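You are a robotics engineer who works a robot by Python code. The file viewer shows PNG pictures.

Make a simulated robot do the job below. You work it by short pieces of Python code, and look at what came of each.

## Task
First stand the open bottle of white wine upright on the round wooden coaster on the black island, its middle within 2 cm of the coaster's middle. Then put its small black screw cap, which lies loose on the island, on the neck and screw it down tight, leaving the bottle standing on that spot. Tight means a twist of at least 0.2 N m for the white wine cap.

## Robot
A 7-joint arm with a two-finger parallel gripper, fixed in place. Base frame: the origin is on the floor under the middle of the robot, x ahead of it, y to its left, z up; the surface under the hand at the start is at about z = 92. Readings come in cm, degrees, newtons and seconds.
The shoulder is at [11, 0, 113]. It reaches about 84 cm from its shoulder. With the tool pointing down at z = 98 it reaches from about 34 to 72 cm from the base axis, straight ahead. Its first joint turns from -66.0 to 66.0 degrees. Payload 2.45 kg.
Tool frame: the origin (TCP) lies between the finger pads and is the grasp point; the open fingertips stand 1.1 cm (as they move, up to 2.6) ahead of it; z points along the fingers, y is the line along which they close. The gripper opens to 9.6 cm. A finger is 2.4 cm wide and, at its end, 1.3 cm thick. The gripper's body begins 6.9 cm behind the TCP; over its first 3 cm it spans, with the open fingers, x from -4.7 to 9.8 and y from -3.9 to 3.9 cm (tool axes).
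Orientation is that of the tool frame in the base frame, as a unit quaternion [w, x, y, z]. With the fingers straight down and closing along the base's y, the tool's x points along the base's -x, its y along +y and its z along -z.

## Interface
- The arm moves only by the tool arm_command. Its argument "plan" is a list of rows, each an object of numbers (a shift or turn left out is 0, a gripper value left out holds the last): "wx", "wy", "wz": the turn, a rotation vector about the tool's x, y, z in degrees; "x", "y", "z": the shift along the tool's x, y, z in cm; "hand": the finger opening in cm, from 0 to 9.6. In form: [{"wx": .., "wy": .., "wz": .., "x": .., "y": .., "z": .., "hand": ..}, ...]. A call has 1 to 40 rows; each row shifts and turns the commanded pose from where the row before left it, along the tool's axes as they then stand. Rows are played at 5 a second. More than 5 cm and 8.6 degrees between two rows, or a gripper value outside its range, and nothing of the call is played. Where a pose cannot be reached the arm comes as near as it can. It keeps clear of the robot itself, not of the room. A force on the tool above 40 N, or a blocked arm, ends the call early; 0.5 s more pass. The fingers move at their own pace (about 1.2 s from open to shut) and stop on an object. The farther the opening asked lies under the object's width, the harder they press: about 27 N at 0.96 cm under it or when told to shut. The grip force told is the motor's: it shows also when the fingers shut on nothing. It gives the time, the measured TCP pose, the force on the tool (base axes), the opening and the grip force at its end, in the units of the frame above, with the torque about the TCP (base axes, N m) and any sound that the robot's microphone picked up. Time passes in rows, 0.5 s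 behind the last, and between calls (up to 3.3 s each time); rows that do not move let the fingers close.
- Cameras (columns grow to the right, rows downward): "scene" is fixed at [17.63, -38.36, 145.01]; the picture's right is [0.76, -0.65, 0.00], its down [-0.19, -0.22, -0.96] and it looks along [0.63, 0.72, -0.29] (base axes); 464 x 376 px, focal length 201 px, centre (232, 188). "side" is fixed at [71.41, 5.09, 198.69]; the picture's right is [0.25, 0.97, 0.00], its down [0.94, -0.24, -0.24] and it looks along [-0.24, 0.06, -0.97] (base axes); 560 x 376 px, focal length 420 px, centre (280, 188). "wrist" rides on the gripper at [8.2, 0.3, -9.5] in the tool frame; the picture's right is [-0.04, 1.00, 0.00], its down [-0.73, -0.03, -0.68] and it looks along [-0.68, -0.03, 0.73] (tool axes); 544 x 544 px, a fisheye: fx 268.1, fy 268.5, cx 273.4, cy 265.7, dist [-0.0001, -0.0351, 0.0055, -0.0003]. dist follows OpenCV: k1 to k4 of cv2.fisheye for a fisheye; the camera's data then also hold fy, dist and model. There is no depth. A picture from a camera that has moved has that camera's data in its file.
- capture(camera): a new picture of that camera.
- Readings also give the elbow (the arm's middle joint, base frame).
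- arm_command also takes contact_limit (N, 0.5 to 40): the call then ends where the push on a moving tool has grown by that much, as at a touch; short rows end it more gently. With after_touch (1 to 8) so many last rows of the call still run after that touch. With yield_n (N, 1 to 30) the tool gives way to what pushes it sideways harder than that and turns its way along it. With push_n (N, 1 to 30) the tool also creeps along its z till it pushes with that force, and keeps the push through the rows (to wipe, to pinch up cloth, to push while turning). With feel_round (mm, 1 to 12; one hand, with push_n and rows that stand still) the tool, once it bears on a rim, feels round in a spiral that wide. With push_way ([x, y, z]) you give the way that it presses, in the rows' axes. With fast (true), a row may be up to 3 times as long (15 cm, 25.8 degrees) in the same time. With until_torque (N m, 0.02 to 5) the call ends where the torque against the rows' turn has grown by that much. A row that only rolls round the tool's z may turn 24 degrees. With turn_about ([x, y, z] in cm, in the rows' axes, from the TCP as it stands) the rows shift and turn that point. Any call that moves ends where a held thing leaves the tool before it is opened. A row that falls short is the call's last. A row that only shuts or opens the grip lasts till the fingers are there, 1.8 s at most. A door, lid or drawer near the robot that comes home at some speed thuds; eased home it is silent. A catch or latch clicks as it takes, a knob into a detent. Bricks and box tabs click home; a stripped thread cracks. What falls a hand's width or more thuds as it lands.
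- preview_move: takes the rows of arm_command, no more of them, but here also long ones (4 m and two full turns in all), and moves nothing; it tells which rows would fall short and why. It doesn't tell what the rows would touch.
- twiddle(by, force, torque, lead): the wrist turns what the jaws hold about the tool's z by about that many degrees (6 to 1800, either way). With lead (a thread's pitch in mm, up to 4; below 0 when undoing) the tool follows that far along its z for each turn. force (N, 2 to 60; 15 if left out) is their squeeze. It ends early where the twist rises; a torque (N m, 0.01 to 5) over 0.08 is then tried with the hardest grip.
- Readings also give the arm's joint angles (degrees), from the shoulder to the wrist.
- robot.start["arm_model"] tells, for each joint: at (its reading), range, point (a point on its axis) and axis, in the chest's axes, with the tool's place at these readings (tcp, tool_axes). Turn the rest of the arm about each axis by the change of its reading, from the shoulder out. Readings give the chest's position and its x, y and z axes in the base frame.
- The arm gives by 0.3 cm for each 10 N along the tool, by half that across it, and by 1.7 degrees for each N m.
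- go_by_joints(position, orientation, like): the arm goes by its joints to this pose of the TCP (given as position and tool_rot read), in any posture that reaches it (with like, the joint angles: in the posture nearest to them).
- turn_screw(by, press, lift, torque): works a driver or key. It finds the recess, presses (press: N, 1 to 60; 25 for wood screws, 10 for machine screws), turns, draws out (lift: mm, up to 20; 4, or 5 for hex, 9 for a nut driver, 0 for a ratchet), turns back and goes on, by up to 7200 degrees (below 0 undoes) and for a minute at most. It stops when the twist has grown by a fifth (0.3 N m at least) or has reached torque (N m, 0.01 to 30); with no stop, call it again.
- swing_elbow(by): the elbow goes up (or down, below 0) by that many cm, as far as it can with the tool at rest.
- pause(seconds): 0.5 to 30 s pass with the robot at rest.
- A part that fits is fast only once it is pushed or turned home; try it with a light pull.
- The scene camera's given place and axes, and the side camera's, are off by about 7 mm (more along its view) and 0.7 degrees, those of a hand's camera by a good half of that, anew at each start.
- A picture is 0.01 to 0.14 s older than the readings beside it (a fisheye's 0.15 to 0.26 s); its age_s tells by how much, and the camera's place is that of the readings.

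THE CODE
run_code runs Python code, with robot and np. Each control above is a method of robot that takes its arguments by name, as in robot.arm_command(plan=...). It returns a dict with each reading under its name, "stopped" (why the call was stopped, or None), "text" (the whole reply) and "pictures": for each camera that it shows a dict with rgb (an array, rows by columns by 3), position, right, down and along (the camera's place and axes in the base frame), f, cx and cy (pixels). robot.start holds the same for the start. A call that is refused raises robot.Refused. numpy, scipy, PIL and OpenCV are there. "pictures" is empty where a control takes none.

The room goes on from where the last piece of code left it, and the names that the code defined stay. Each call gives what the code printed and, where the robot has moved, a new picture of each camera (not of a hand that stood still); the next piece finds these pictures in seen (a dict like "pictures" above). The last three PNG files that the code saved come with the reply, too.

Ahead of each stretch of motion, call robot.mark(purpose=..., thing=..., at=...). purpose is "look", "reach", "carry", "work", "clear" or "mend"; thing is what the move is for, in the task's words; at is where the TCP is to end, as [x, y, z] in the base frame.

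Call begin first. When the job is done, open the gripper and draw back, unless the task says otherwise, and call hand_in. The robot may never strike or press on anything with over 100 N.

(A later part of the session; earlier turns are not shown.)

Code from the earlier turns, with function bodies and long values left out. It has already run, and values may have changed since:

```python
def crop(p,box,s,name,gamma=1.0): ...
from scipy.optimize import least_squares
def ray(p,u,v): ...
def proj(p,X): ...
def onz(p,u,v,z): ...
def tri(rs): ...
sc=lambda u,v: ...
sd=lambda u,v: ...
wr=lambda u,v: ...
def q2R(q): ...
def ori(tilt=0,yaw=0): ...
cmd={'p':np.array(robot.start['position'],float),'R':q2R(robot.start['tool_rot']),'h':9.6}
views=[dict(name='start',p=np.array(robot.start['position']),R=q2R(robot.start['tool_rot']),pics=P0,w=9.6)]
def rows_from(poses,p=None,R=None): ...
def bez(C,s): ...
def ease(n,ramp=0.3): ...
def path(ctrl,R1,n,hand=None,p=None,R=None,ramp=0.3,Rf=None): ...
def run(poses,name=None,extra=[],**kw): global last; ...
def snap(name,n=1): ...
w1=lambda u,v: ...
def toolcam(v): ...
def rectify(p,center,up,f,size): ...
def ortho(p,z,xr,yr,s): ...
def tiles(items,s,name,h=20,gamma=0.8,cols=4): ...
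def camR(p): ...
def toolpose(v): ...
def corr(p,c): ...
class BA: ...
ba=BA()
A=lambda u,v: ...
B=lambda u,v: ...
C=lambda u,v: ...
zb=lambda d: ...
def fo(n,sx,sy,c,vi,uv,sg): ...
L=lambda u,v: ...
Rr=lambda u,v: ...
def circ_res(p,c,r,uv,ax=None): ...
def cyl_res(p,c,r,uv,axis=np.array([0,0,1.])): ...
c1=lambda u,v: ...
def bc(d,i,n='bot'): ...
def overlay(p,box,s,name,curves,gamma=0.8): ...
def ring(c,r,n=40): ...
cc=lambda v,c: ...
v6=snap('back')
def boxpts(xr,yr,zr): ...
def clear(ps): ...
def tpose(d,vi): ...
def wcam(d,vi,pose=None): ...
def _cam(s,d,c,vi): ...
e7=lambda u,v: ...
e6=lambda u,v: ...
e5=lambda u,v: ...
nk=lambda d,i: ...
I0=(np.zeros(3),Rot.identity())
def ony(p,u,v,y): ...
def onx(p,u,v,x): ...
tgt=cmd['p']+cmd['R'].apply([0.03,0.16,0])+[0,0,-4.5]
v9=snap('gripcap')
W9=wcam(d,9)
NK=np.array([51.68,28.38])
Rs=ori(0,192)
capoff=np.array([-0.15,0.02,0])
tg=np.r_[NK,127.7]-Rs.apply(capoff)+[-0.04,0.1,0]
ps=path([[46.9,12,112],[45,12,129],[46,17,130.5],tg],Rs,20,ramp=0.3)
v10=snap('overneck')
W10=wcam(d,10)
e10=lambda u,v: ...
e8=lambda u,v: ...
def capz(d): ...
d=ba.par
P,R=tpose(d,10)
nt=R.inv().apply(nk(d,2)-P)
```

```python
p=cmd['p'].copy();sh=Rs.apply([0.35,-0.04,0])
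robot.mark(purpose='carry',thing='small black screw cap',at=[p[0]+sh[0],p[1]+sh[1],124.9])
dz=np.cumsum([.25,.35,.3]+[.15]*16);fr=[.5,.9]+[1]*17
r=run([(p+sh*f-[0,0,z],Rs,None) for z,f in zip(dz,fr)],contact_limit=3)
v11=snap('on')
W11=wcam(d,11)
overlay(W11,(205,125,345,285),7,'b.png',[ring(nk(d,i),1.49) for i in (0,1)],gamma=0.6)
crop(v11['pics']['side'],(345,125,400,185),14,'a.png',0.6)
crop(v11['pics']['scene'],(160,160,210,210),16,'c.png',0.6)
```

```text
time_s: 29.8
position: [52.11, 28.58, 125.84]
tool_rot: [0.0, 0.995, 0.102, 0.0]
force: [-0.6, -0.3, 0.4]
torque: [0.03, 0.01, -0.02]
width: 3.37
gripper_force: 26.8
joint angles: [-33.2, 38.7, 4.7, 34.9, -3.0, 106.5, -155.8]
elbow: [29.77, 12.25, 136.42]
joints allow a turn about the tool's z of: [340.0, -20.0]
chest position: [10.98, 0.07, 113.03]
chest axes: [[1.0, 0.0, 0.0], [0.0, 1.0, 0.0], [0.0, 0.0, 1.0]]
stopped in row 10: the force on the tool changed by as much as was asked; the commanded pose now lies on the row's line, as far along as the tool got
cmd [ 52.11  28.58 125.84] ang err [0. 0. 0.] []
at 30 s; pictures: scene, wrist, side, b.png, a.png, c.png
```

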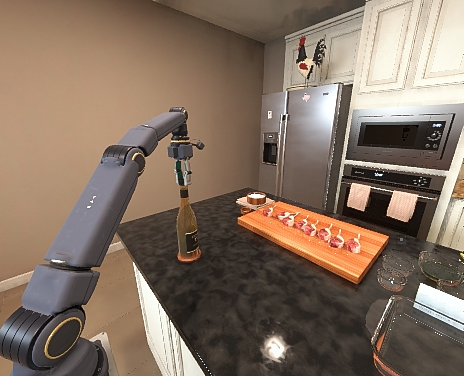

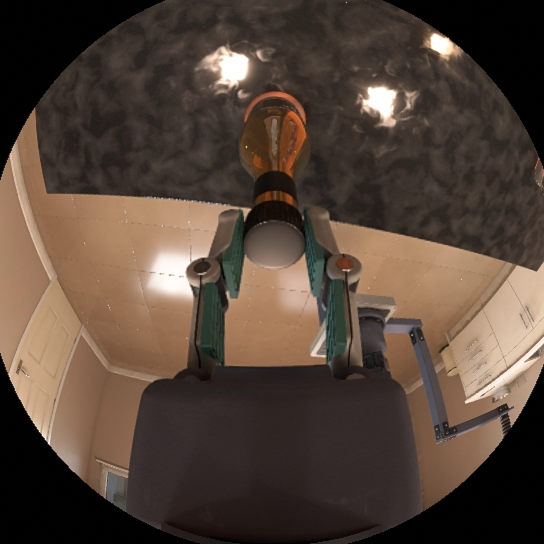

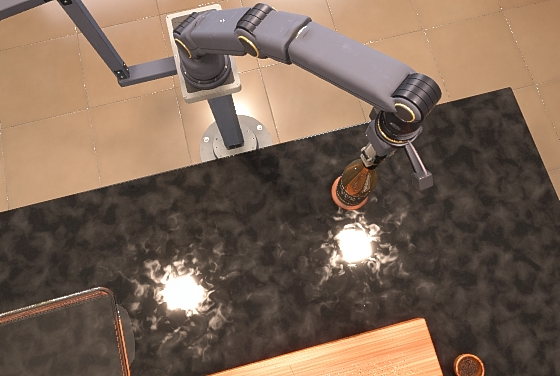

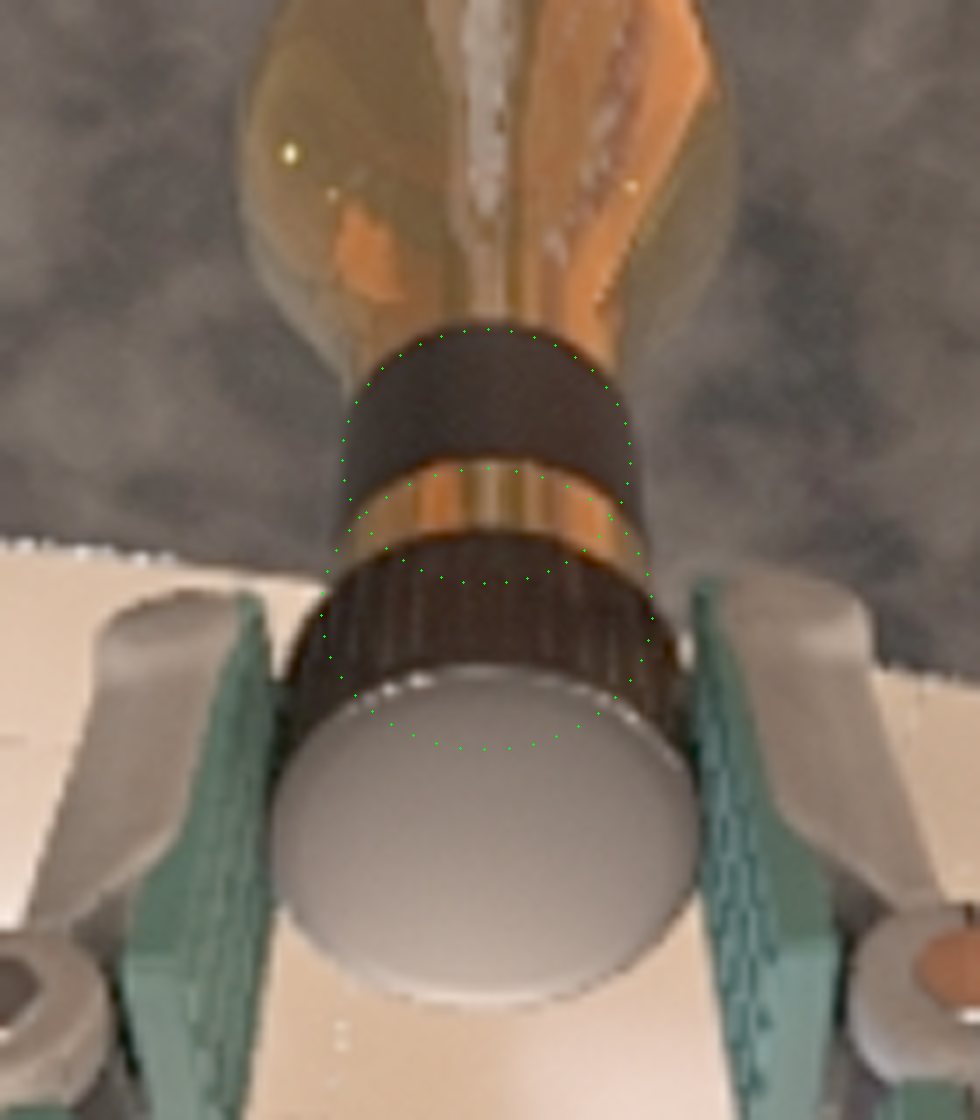

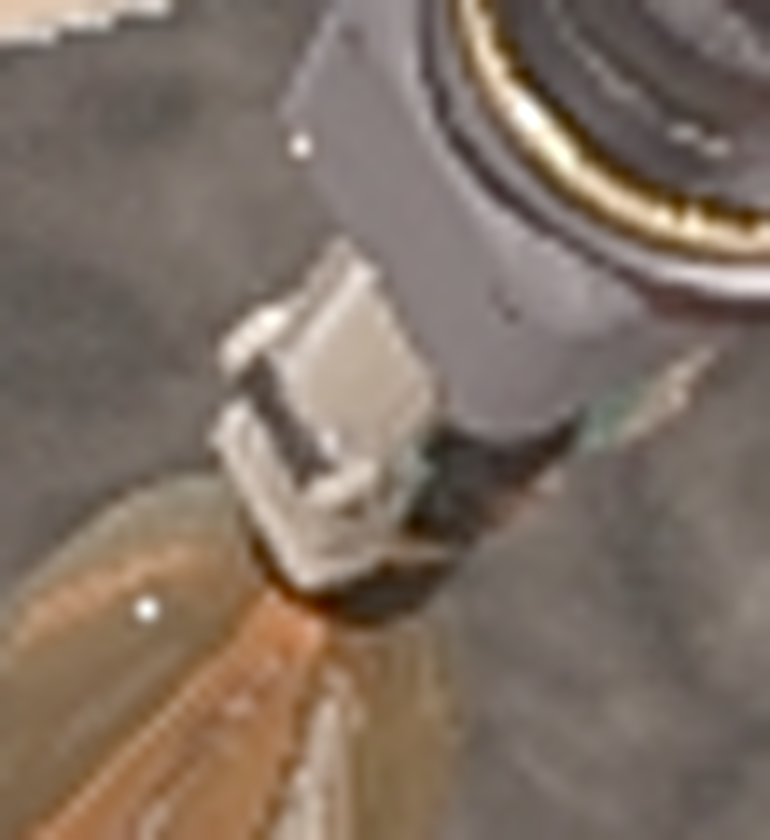

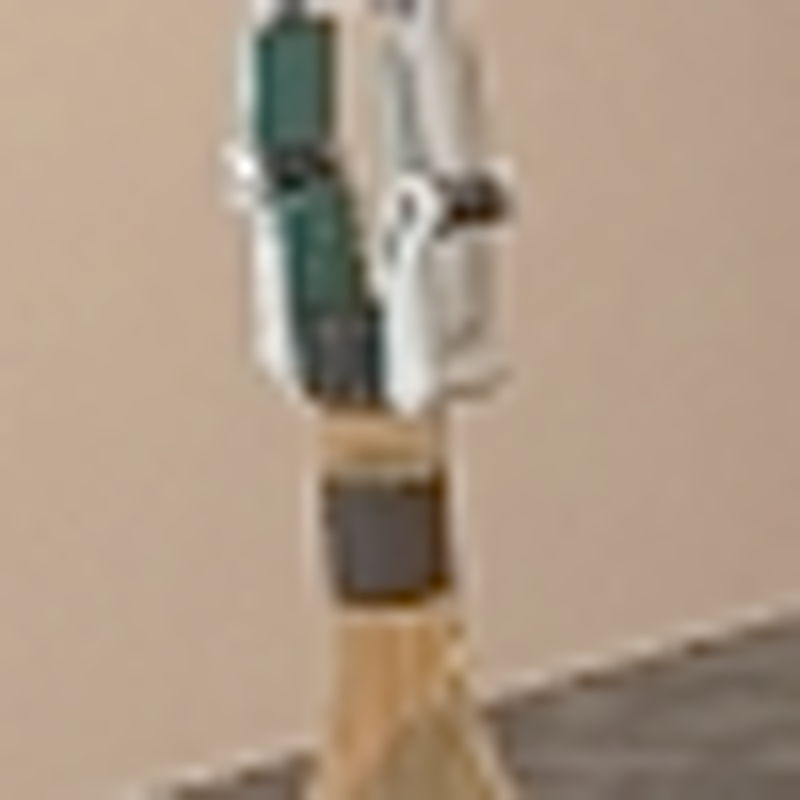

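```python
r=robot.pause(seconds=1.0);print(r['text'])
TC=wcam(d,11,I0)
from scipy.ndimage import map_coordinates
def edge_v(im,u,v,h=4,ch=0):
    vs=np.arange(v-h,v+h+.01,.1)
    g=np.mean([map_coordinates(im[...,ch].astype(float),[vs-.5,np.full_like(vs,u+du-.5)],order=3) for du in(-.5,0,.5)],0)
    gr=np.abs(np.gradient(g));w=np.maximum(gr-0.6*gr.max(),0);return (u,float((w*vs).sum()/w.sum()))
def fitneck(v,sb,st):
    im=v['pics']['wrist']['rgb']
    A_=[edge_v(im,*e10(*q)) for q in sb];B_=[edge_v(im,*e10(*q)) for q in st]
    z0=v['p'][2]-nk(d,0)[2];z1=v['p'][2]-nk(d,1)[2]
    f=lambda x:np.r_[circ_res(TC,np.r_[x,z0],1.49,A_),circ_res(TC,np.r_[x,z1],1.49,B_)]
    s=least_squares(f,[0,0.]);print(v['name'],s.x,s.fun.round(1),'base',v['p']+v['R'].apply(np.r_[s.x,z1]))
fitneck(v10,[(482,237),(400,263),(560,259),(380,280),(580,275)],[(482,348),(400,370),(560,365),(375,388),(590,385)])
fitneck(v11,[(487,318),(400,347),(570,340),(380,365),(595,360)],[(487,456),(400,480),(570,474),(375,498),(600,495)])
a=np.hstack([v['pics']['scene']['rgb'][175:270,170:208] for v in (v6,v10,v11)]);crop(a,(0,0,114,95),11,'a.png')
a=np.hstack([v['pics']['side']['rgb'][140:215,328:388] for v in (v6,v10,v11)]);crop(a,(0,0,180,75),8,'b.png',0.7)
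```

```text
time_s: 30.8
position: [52.11, 28.58, 125.84]
tool_rot: [0.0, 0.995, 0.102, 0.0]
force: [0.0, -0.1, 0.2]
mean force: [-0.13, 0.01, 0.25]
torque: [-0.01, -0.02, -0.02]
width: 3.37
gripper_force: 26.5
joint angles: [-33.2, 38.7, 4.7, 34.9, -3.0, 106.5, -155.8]
elbow: [29.77, 12.25, 136.42]
chest position: [10.98, 0.07, 113.03]
chest axes: [[1.0, 0.0, 0.0], [0.0, 1.0, 0.0], [0.0, 0.0, 1.0]]
overneck [ 0.134 -0.041] [ 0.2 -0.2 -0.2 -0.3 -0.2  0.1  0.3  0.2  0.  -0. ] base [ 51.883  28.527 121.396]
on [-0.161  0.041] [-0.3  0.1 -0.1 -0.3 -0.4  0.3  0.1  0.2  0.   0.2] base [ 51.961  28.507 121.396]
at 31 s; pictures: scene, wrist, side, a.png, b.png
```

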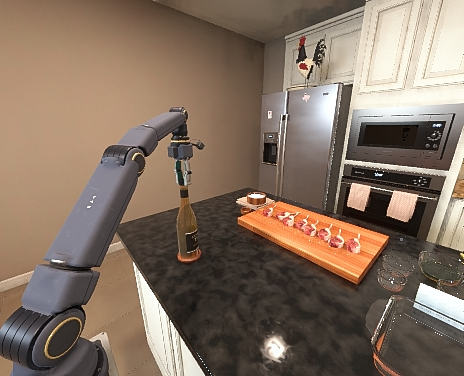

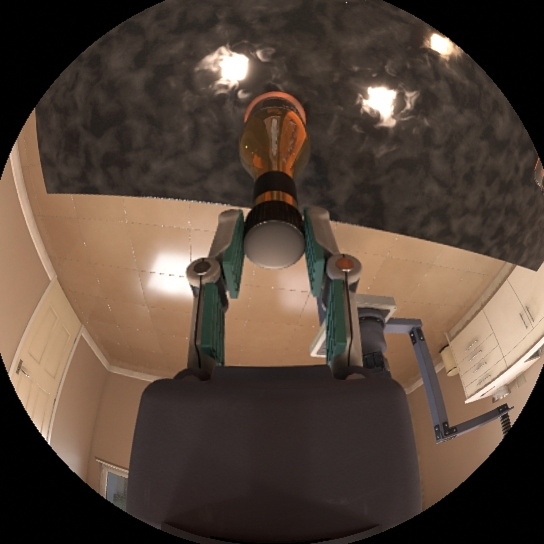

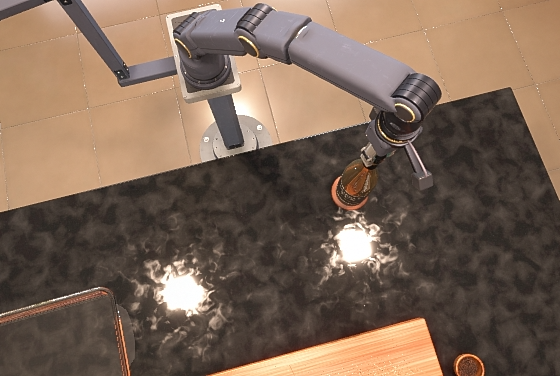

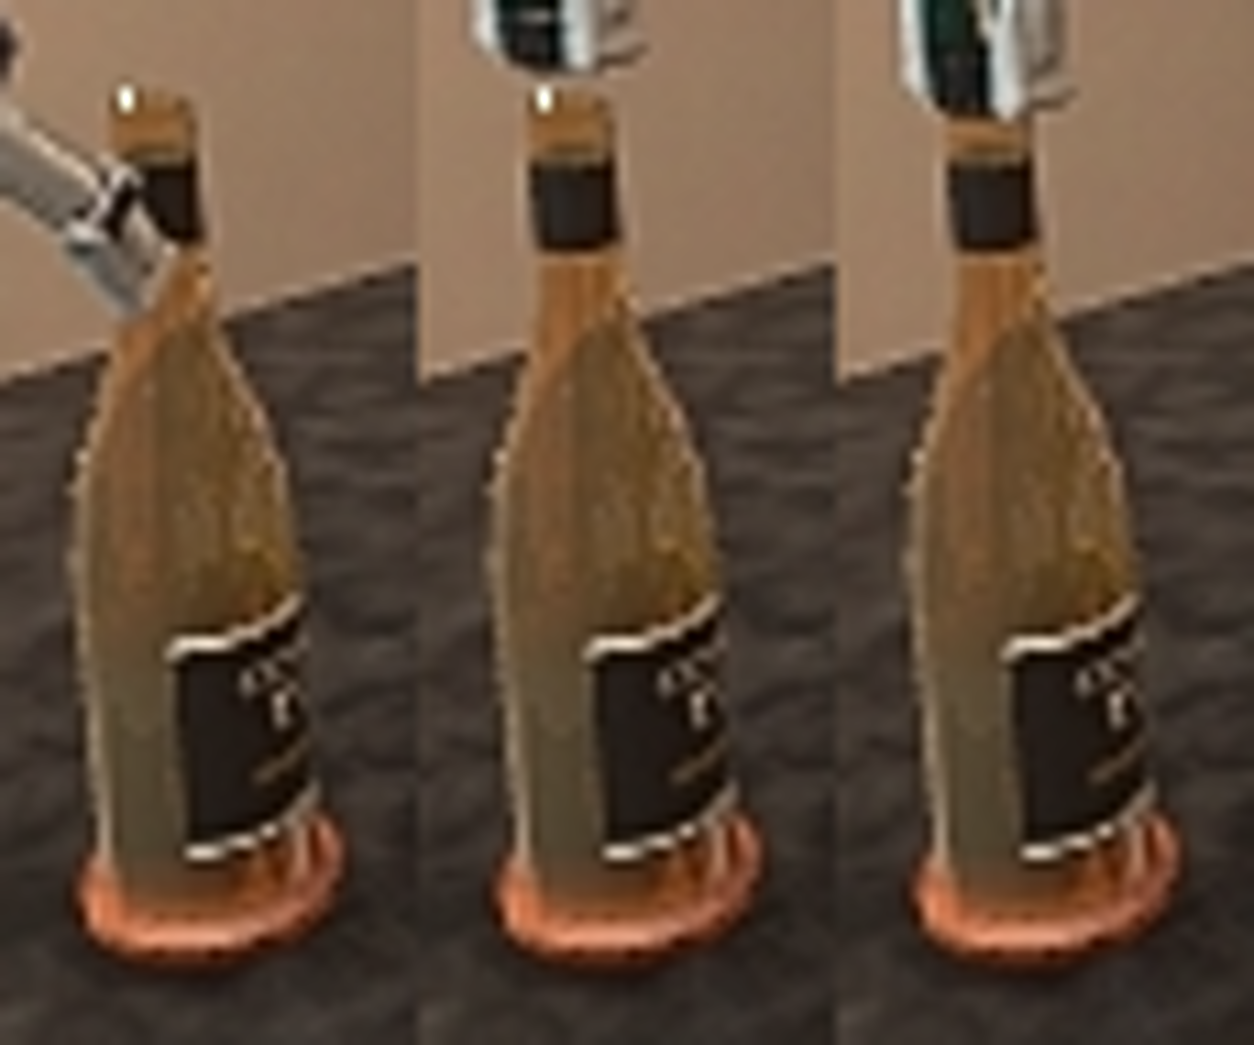

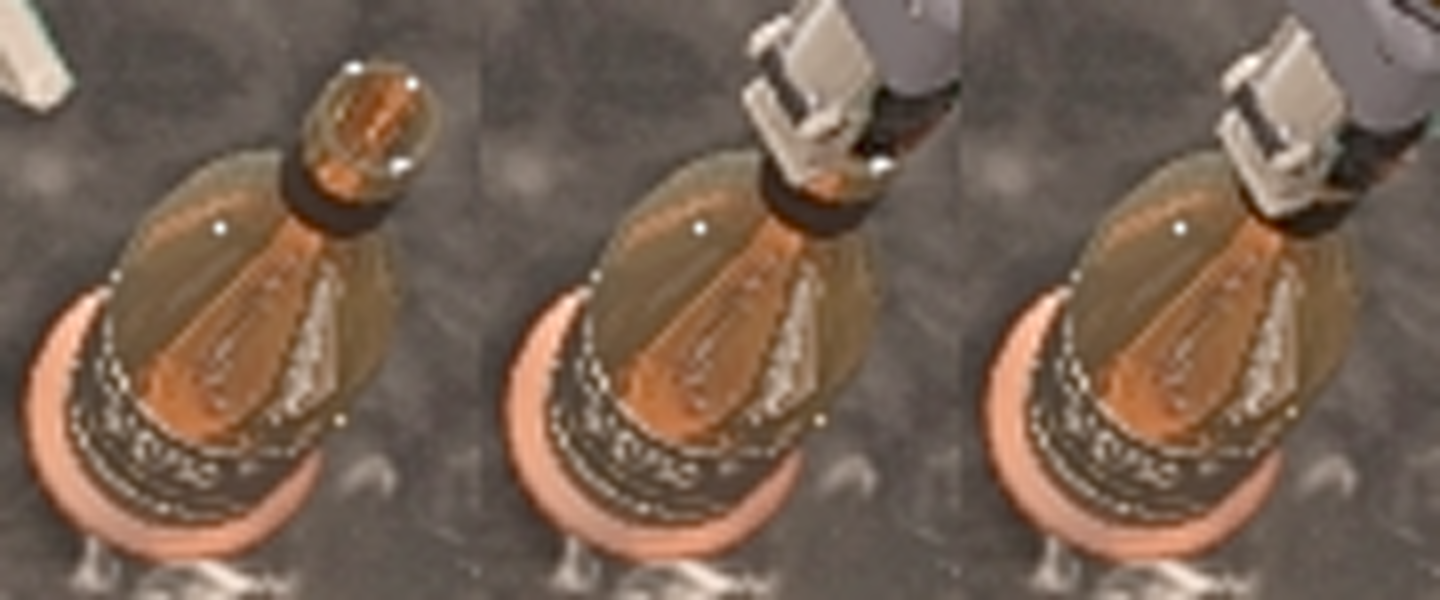

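```python
robot.mark(purpose='work',thing='small black screw cap',at=[52.1,28.6,125.3])
r=run([],extra=[{'z':0}]*7,push_n=7)
v12=snap('seat')
overlay(wcam(d,12),(205,125,345,285),7,'b.png',[ring(nk(d,i),1.49) for i in (0,1)],gamma=0.6)
crop(v12['pics']['scene'],(160,160,210,210),16,'c.png',0.6)
```

```text
time_s: 32.4
position: [52.14, 28.55, 125.82]
tool_rot: [-0.001, 0.995, 0.102, 0.0]
force: [-0.9, 0.1, 7.5]
mean force: [-0.3, 0.24, 6.45]
torque: [-0.06, 0.13, -0.04]
width: 3.37
gripper_force: 27.2
joint angles: [-33.1, 38.7, 4.7, 34.9, -3.0, 106.4, -155.8]
elbow: [29.77, 12.25, 136.42]
joints allow a turn about the tool's z of: [340.0, -20.0]
chest position: [10.97, 0.07, 113.03]
chest axes: [[1.0, 0.0, 0.0001], [0.0, 1.0, 0.0], [-0.0001, 0.0, 1.0]]
cmd [ 52.14  28.55 125.82] ang err [0. 0. 0.] []
at 32 s; pictures: scene, wrist, side, b.png, c.png
```

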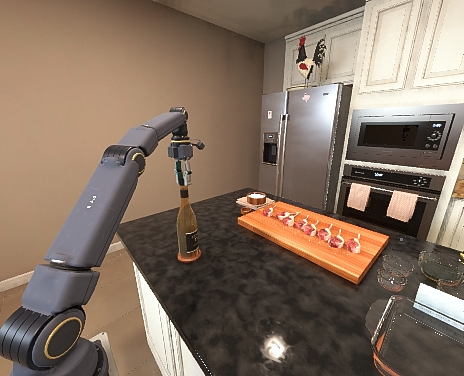

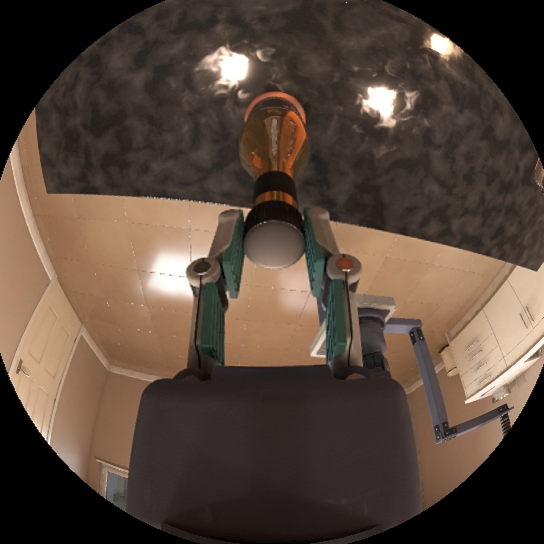

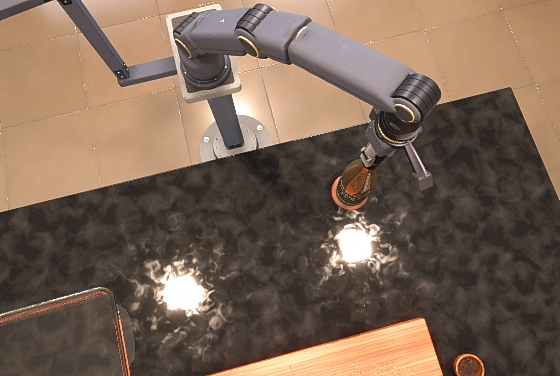

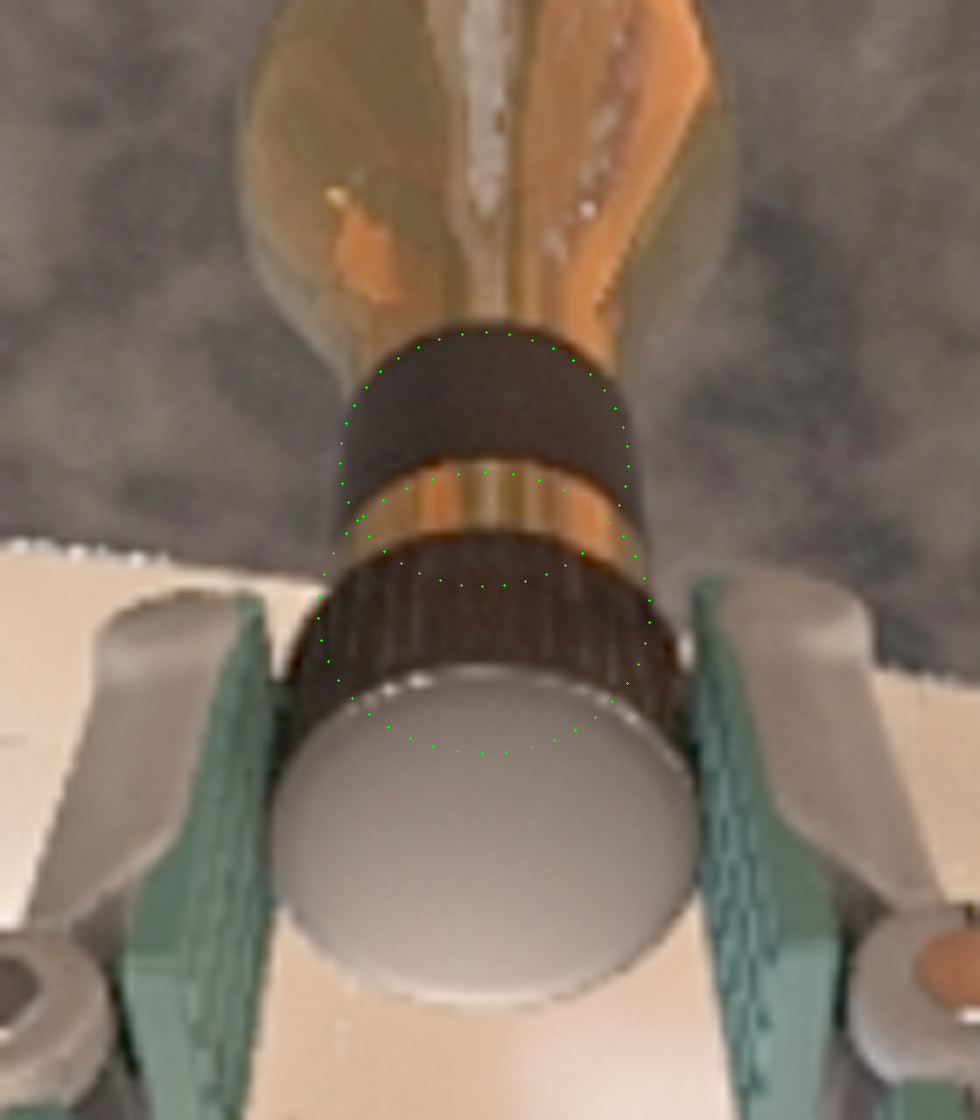

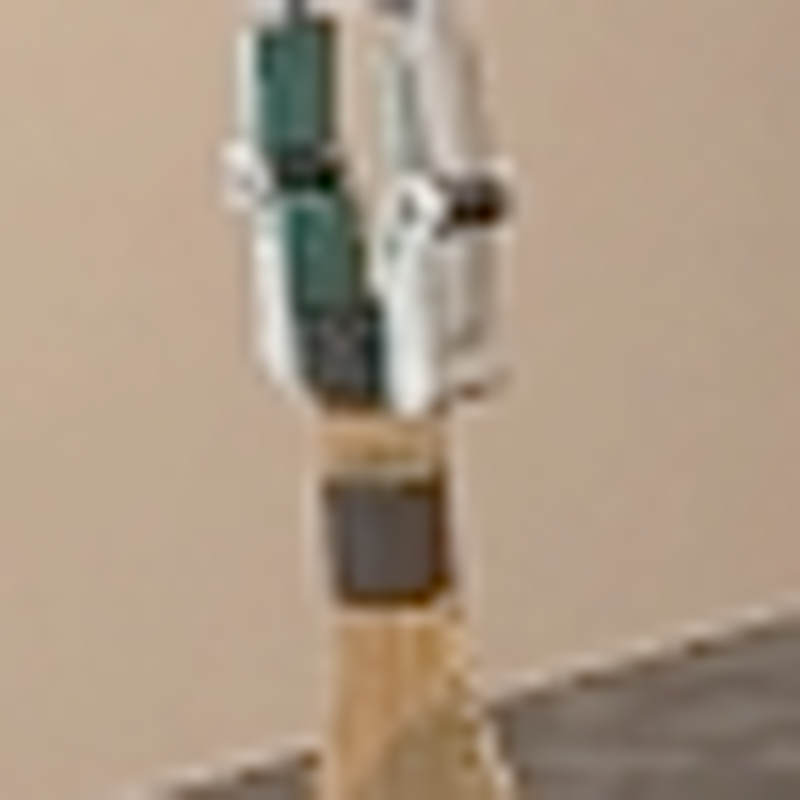

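```python
ba.add('n11',np.zeros(6),[.05]*3+[.12]*3)
im=v11['pics']['wrist']['rgb']
A11=[edge_v(im,*e10(*q)) for q in [(487,318),(400,347),(570,340),(380,365),(595,360)]];B11=[edge_v(im,*e10(*q)) for q in [(487,456),(400,480),(570,474),(375,498),(600,495)]]
ba.extra+=[('sb11',lambda d,cam:circ_res(cam('wrist',11),nk(d,0),d['rn'][0],A11)/.4),('st11',lambda d,cam:circ_res(cam('wrist',11),nk(d,1),d['rn'][0],B11)/.4),
('touch',lambda d,cam:(tpose(d,11)[0][2]-capz(d)-nk(d,2)[2]+0.03)/.04)]
ba.solve(False);d=ba.par
for n in ['wrist','zt','hc','hcap','rc','rr','ct','coaster','nk','rn','zs','tip','n10','n11']: print(n,ba.par[n],ba.sd[n])
P,R=tpose(d,11);nt=R.inv().apply(nk(d,2)-P);print('rim in tool',nt,'cap',d['ct'],capz(d))
```

```text
cost 30.78324179003097 291 128
wrist [-0.01  -0.045 -0.628 -0.348  0.013 -0.189] [0.034 0.079 0.083 0.133 0.127 0.078]
zt [92.023] [0.11]
hc [1.022] [0.058]
hcap [1.945] [0.041]
rc [1.655] [0.015]
rr [1.401] [0.029]
ct [-0.096  0.023] [0.055 0.026]
coaster [51.695 28.103] [0.109 0.121]
nk [51.887 28.514] [0.046 0.032]
rn [1.491] [0.012]
zs [117.286 120.371 122.133] [0.097 0.095 0.098]
tip [1.211 4.81  0.986] [0.021 0.027 0.099]
n10 [ 0.013  0.003  0.005 -0.019  0.038  0.   ] [0.039 0.034 0.047 0.115 0.117 0.12 ]
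n11 [-0.032  0.007  0.037  0.015 -0.057  0.   ] [0.04  0.033 0.049 0.116 0.12  0.12 ]
rim in tool [-0.2    0.034  2.722] cap [-0.096  0.023] 2.7739945200923586
at 32 s; pictures: none, as the robot has not moved
```

```python
robot.mark(purpose='carry',thing='small black screw cap',at=[52.0,28.5,124.7])
r=run([],extra=[{'z':-.3},{'x':-.14,'y':.025},{'z':.08}]+[{'z':.12}]*3+[{'z':.18}]*9,contact_limit=4)
v13=snap('on2')
overlay(wcam(d,13),(205,125,345,285),7,'b.png',[ring(nk(d,i),1.49) for i in (0,1)],gamma=0.6)
crop(v13['pics']['scene'],(160,160,210,210),16,'c.png',0.6)
```

```text
time_s: 34.0
position: [51.84, 28.61, 125.91]
tool_rot: [0.0, 0.995, 0.102, 0.0]
force: [-0.2, 0.4, -0.5]
torque: [0.01, 0.01, 0.0]
width: 3.37
gripper_force: 26.7
joint angles: [-33.2, 38.1, 4.8, 36.0, -3.0, 105.9, -155.7]
elbow: [29.48, 12.05, 136.71]
joints allow a turn about the tool's z of: [340.0, -20.0]
chest position: [10.98, 0.07, 113.03]
chest axes: [[1.0, 0.0, 0.0], [0.0, 1.0, 0.0], [0.0, 0.0, 1.0]]
stopped in row 6: the force on the tool changed by as much as was asked; the commanded pose now lies on the row's line, as far along as the tool got
cmd [ 51.84  28.61 125.91] ang err [0. 0. 0.] []
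at 34 s; pictures: scene, wrist, side, b.png, c.png
```

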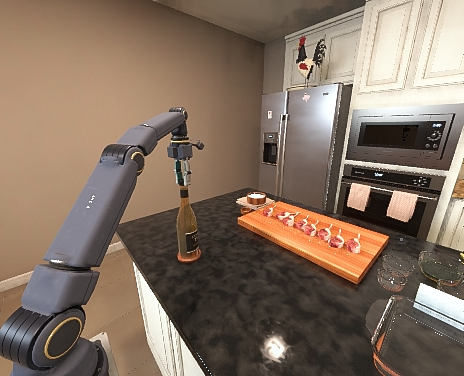

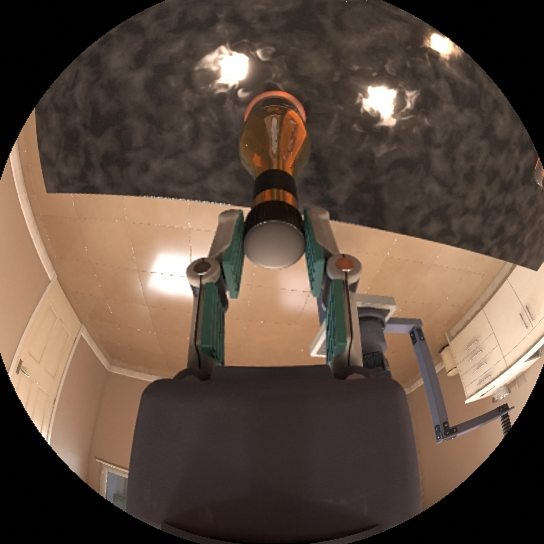

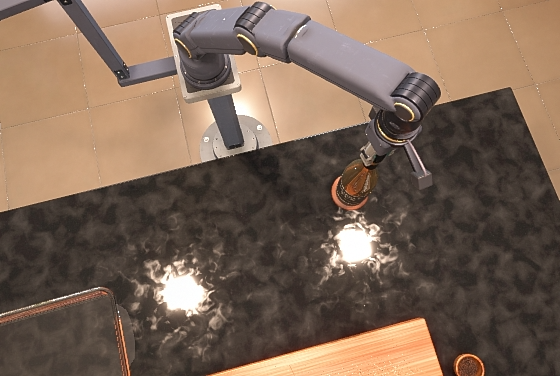

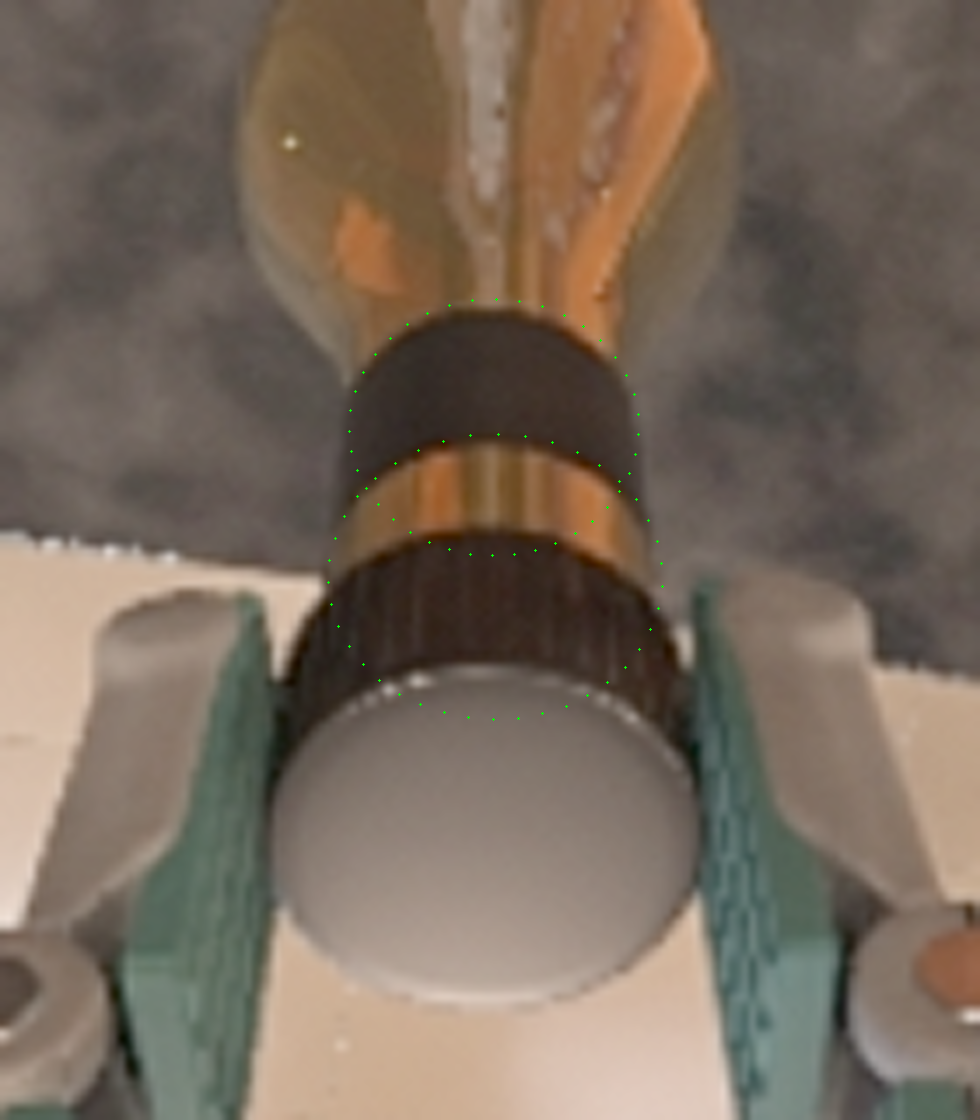

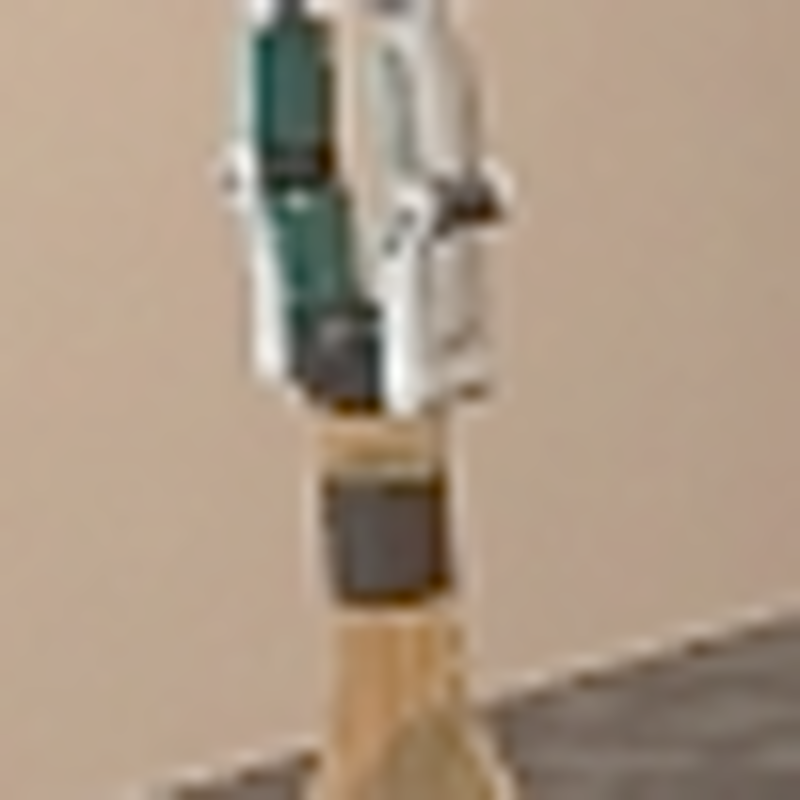

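```python
v13b=snap('on2avg',6)
TC=wcam(d,11,I0)
def ring_edges(p,c,r,angs,h=3.5,ch=0,sign=0):
    out=[];im=p['rgb'][...,ch].astype(float)**(1.0)
    for a in np.radians(angs):
        X=lambda a:np.array(c)+r*np.array([np.cos(a),np.sin(a),0])
        q=proj(p,X(a))[0];t=proj(p,X(a+.01))[0]-q;t/=np.linalg.norm(t);n=np.array([t[1],-t[0]])
        if n@(q-proj(p,c)[0])<0:n=-n
        s=np.arange(-h,h+.01,.1)
        g=np.mean([map_coordinates(im,[q[1]+s*n[1]+k*t[1]-.5,q[0]+s*n[0]+k*t[0]-.5],order=3) for k in(-.5,.5)],0)
        gr=np.gradient(g);gr=np.abs(gr) if sign==0 else sign*gr
        w=np.maximum(gr-.6*gr.max(),0);out.append(q+n*(w*s).sum()/w.sum())
    return np.array(out)
def fitring(p,c,r,angs,free_r=False,**k):
    c=np.array(c,float)
    for it in range(2):
        E=ring_edges(p,c,r,angs,**k)
        s=least_squares(lambda x:circ_res(p,np.r_[x[:2],c[2]],x[2] if free_r else r,E),np.r_[c[:2],r],loss='soft_l1',f_scale=.3);c[:2]=s.x[:2];r=s.x[2] if free_r else r
    return c,round(r,3),round(float(s.fun.std()),2)
def tc(v):
    q=dict(TC);q['rgb']=v['pics']['wrist']['rgb'];return q
an=np.arange(-66,67,12)
for v in (v11,v13b):
    p=tc(v);print(v['name'])
    print(' sleeve bot',fitring(p,[-.1,.03,2.75+4.85],1.49,an,sign=1))
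    print(' sleeve top',fitring(p,[-.1,.03,2.75+1.77],1.49,an,sign=-1))
    print(' cap bot',fitring(p,[-.1,.03,2.77],1.66,np.arange(-42,43,12),sign=1))
    print(' cap top far',fitring(p,[-.1,.03,0.88],1.66,np.r_[112:150:8,210:250:8],sign=1))
    print(' cap top near',fitring(p,[-.1,.03,0.88],1.64,an,sign=-1))
crop(v13b['pics']['wrist'],(235,160,315,275),10,'a.png',0.5)
```

```text
on
 sleeve bot (array([-0.193,  0.039,  7.6  ]), 1.49, 0.15)
 sleeve top (array([-0.228,  0.032,  4.52 ]), 1.49, 0.89)
 cap bot (array([-0.079,  0.007,  2.77 ]), 1.66, 0.11)
 cap top far (array([-0.065,  0.011,  0.88 ]), 1.66, 0.65)
 cap top near (array([-0.113,  0.014,  0.88 ]), 1.64, 0.24)
on2avg
 sleeve bot (array([-0.054,  0.045,  7.6  ]), 1.49, 0.18)
 sleeve top (array([-0.099,  0.055,  4.52 ]), 1.49, 0.74)
 cap bot (array([-0.082,  0.008,  2.77 ]), 1.66, 0.17)
 cap top far (array([-0.074,  0.007,  0.88 ]), 1.66, 0.64)
 cap top near (array([-0.111,  0.015,  0.88 ]), 1.64, 0.24)
at 34 s; pictures: a.png
```

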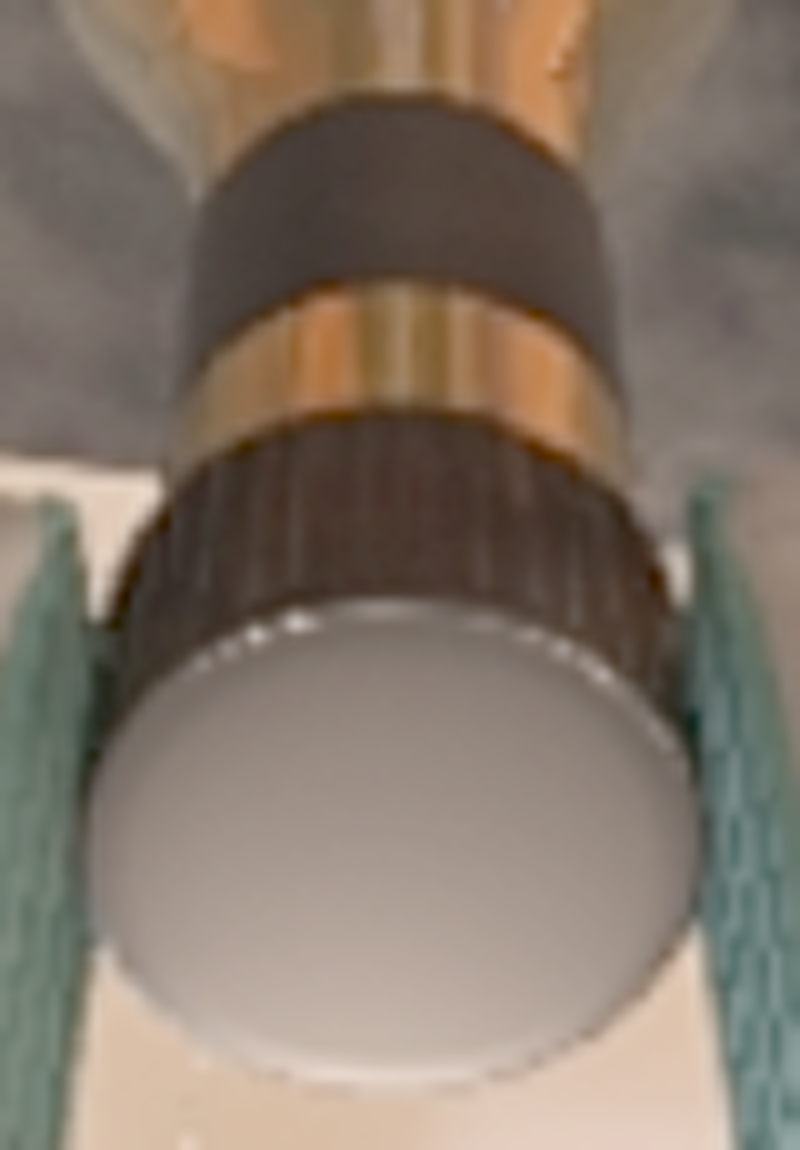

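```python
robot.mark(purpose='work',thing='small black screw cap',at=[51.95,28.5,124.7])
r=run([],extra=[{'y':.05}]+[{'z':0}]*8,push_n=6)
v14=snap('seat2')
overlay(wcam(d,len(views)-1),(205,125,345,285),7,'b.png',[ring(nk(d,i),1.49) for i in (0,1)],gamma=0.6)
crop(v14['pics']['scene'],(160,160,210,210),16,'c.png',0.6)
```

```text
time_s: 35.9
position: [51.99, 28.56, 124.7]
tool_rot: [-0.001, 0.995, 0.102, 0.001]
force: [1.1, 0.0, 6.3]
mean force: [0.21, -0.05, 2.27]
torque: [-0.04, 0.03, 0.04]
width: 3.37
gripper_force: 26.6
joint angles: [-32.8, 36.2, 5.0, 42.0, -3.0, 101.7, -155.6]
elbow: [28.55, 11.81, 137.34]
joints allow a turn about the tool's z of: [350.0, -20.0]
chest position: [10.97, 0.07, 113.03]
chest axes: [[1.0, 0.0, 0.0001], [0.0, 1.0, 0.0], [-0.0001, 0.0, 1.0]]
cmd [ 51.99  28.56 124.7 ] ang err [0. 0. 0.] []
at 36 s; pictures: scene, wrist, side, b.png, c.png
```

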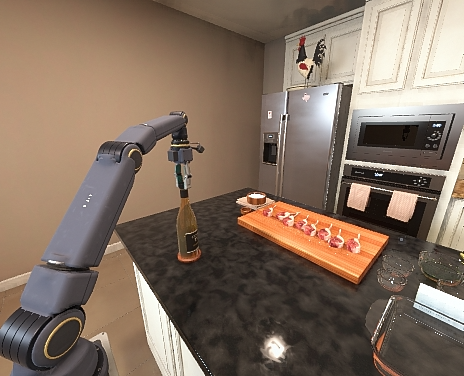

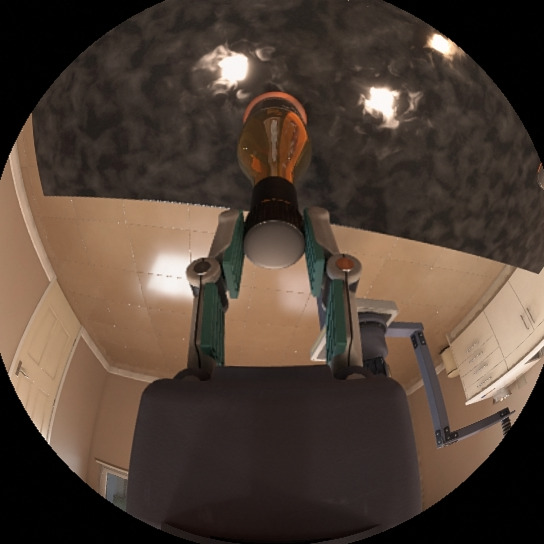

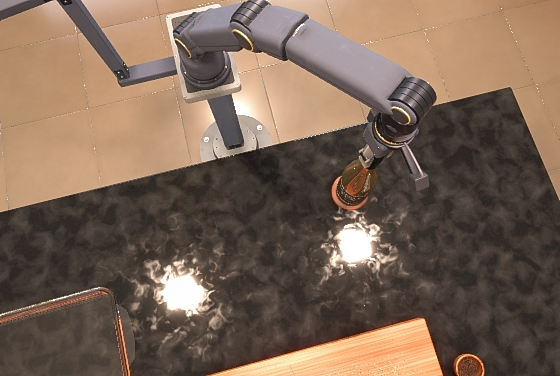

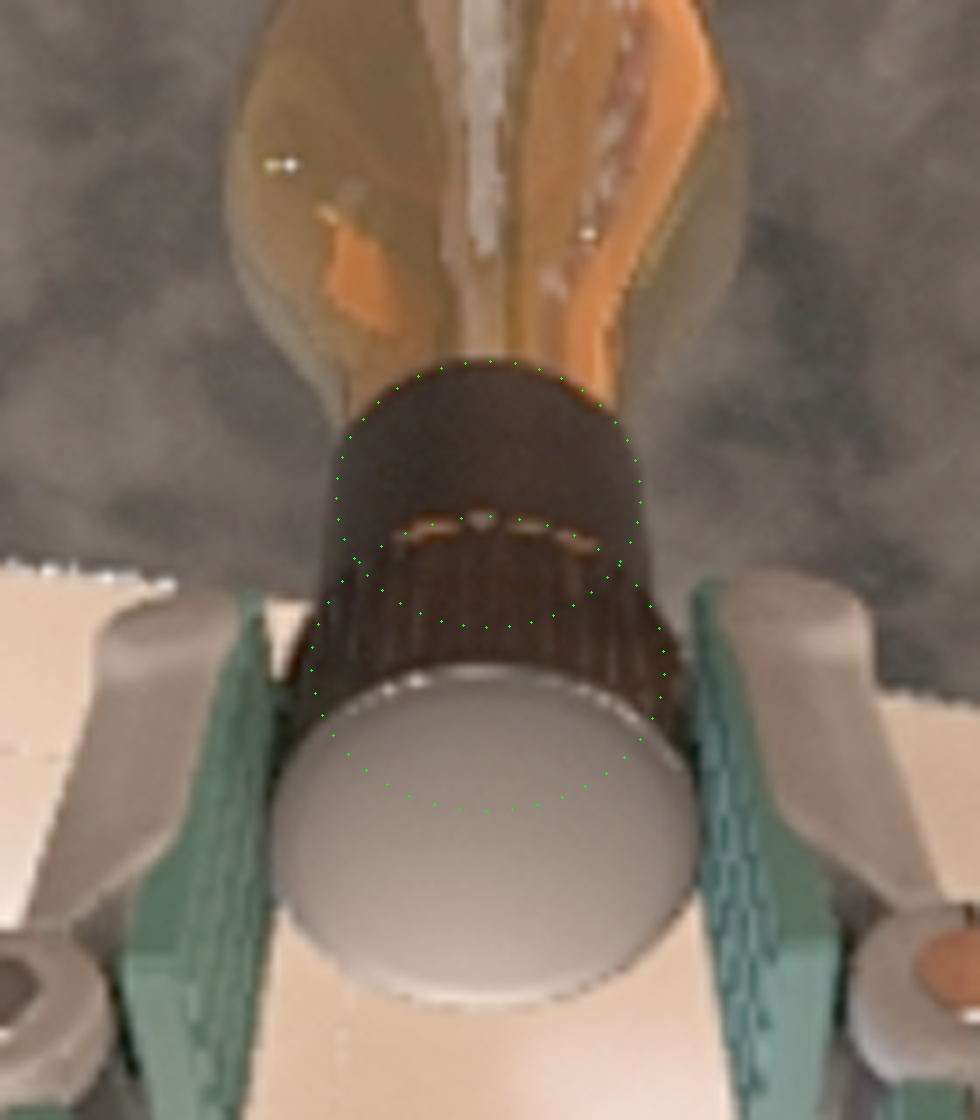

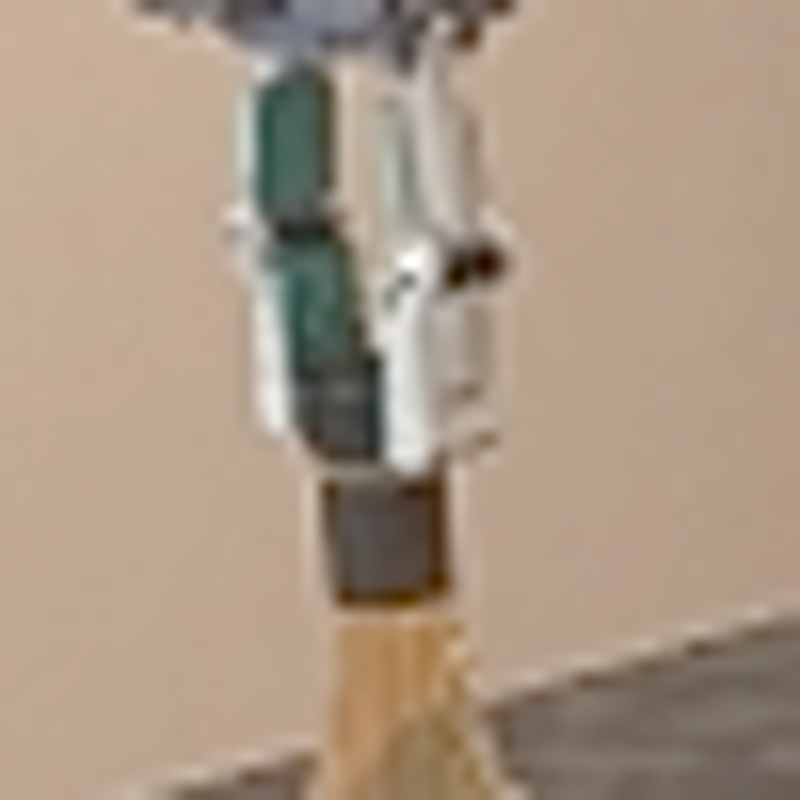

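```python
robot.mark(purpose='work',thing='small black screw cap',at=[51.95,28.5,124.4])
r=run([],extra=[{'wz':4}]+[{'wz':8.1}]*38+[{'wz':6}],push_n=12,until_torque=0.14,turn_about=[-0.08,0.01,0])
v15=snap('turn1')
crop(v15['pics']['wrist'],(205,85,345,285),5,'b.png',0.6)
a=np.hstack([v['pics']['scene']['rgb'][165:270,170:208] for v in (v14,v15)]);crop(a,(0,0,76,105),10,'a.png')
a=np.hstack([v['pics']['side']['rgb'][140:215,328:388] for v in (v14,v15)]);crop(a,(0,0,120,75),8,'c.png',0.7)
```

```text
time_s: 43.1
position: [51.67, 28.45, 124.47]
tool_rot: [0.001, 0.518, 0.855, -0.001]
force: [-1.4, 0.8, 1.4]
torque: [-0.09, 0.21, -0.09]
width: 3.37
gripper_force: 27.7
joint angles: [-48.2, 38.0, -32.4, 43.4, 19.7, 102.6, 88.4]
elbow: [26.6, 15.14, 136.95]
joints allow a turn about the tool's z of: [90.0, -270.0]
chest position: [10.98, 0.07, 113.03]
chest axes: [[1.0, 0.0, 0.0], [0.0, 1.0, 0.0], [0.0, 0.0, 1.0]]
stopped in row 34: the torque grew by the amount asked; the commanded pose is now the measured one
cmd [ 51.67  28.45 124.47] ang err [0. 0. 0.] []
at 43 s; pictures: scene, wrist, side, b.png, a.png, c.png
```

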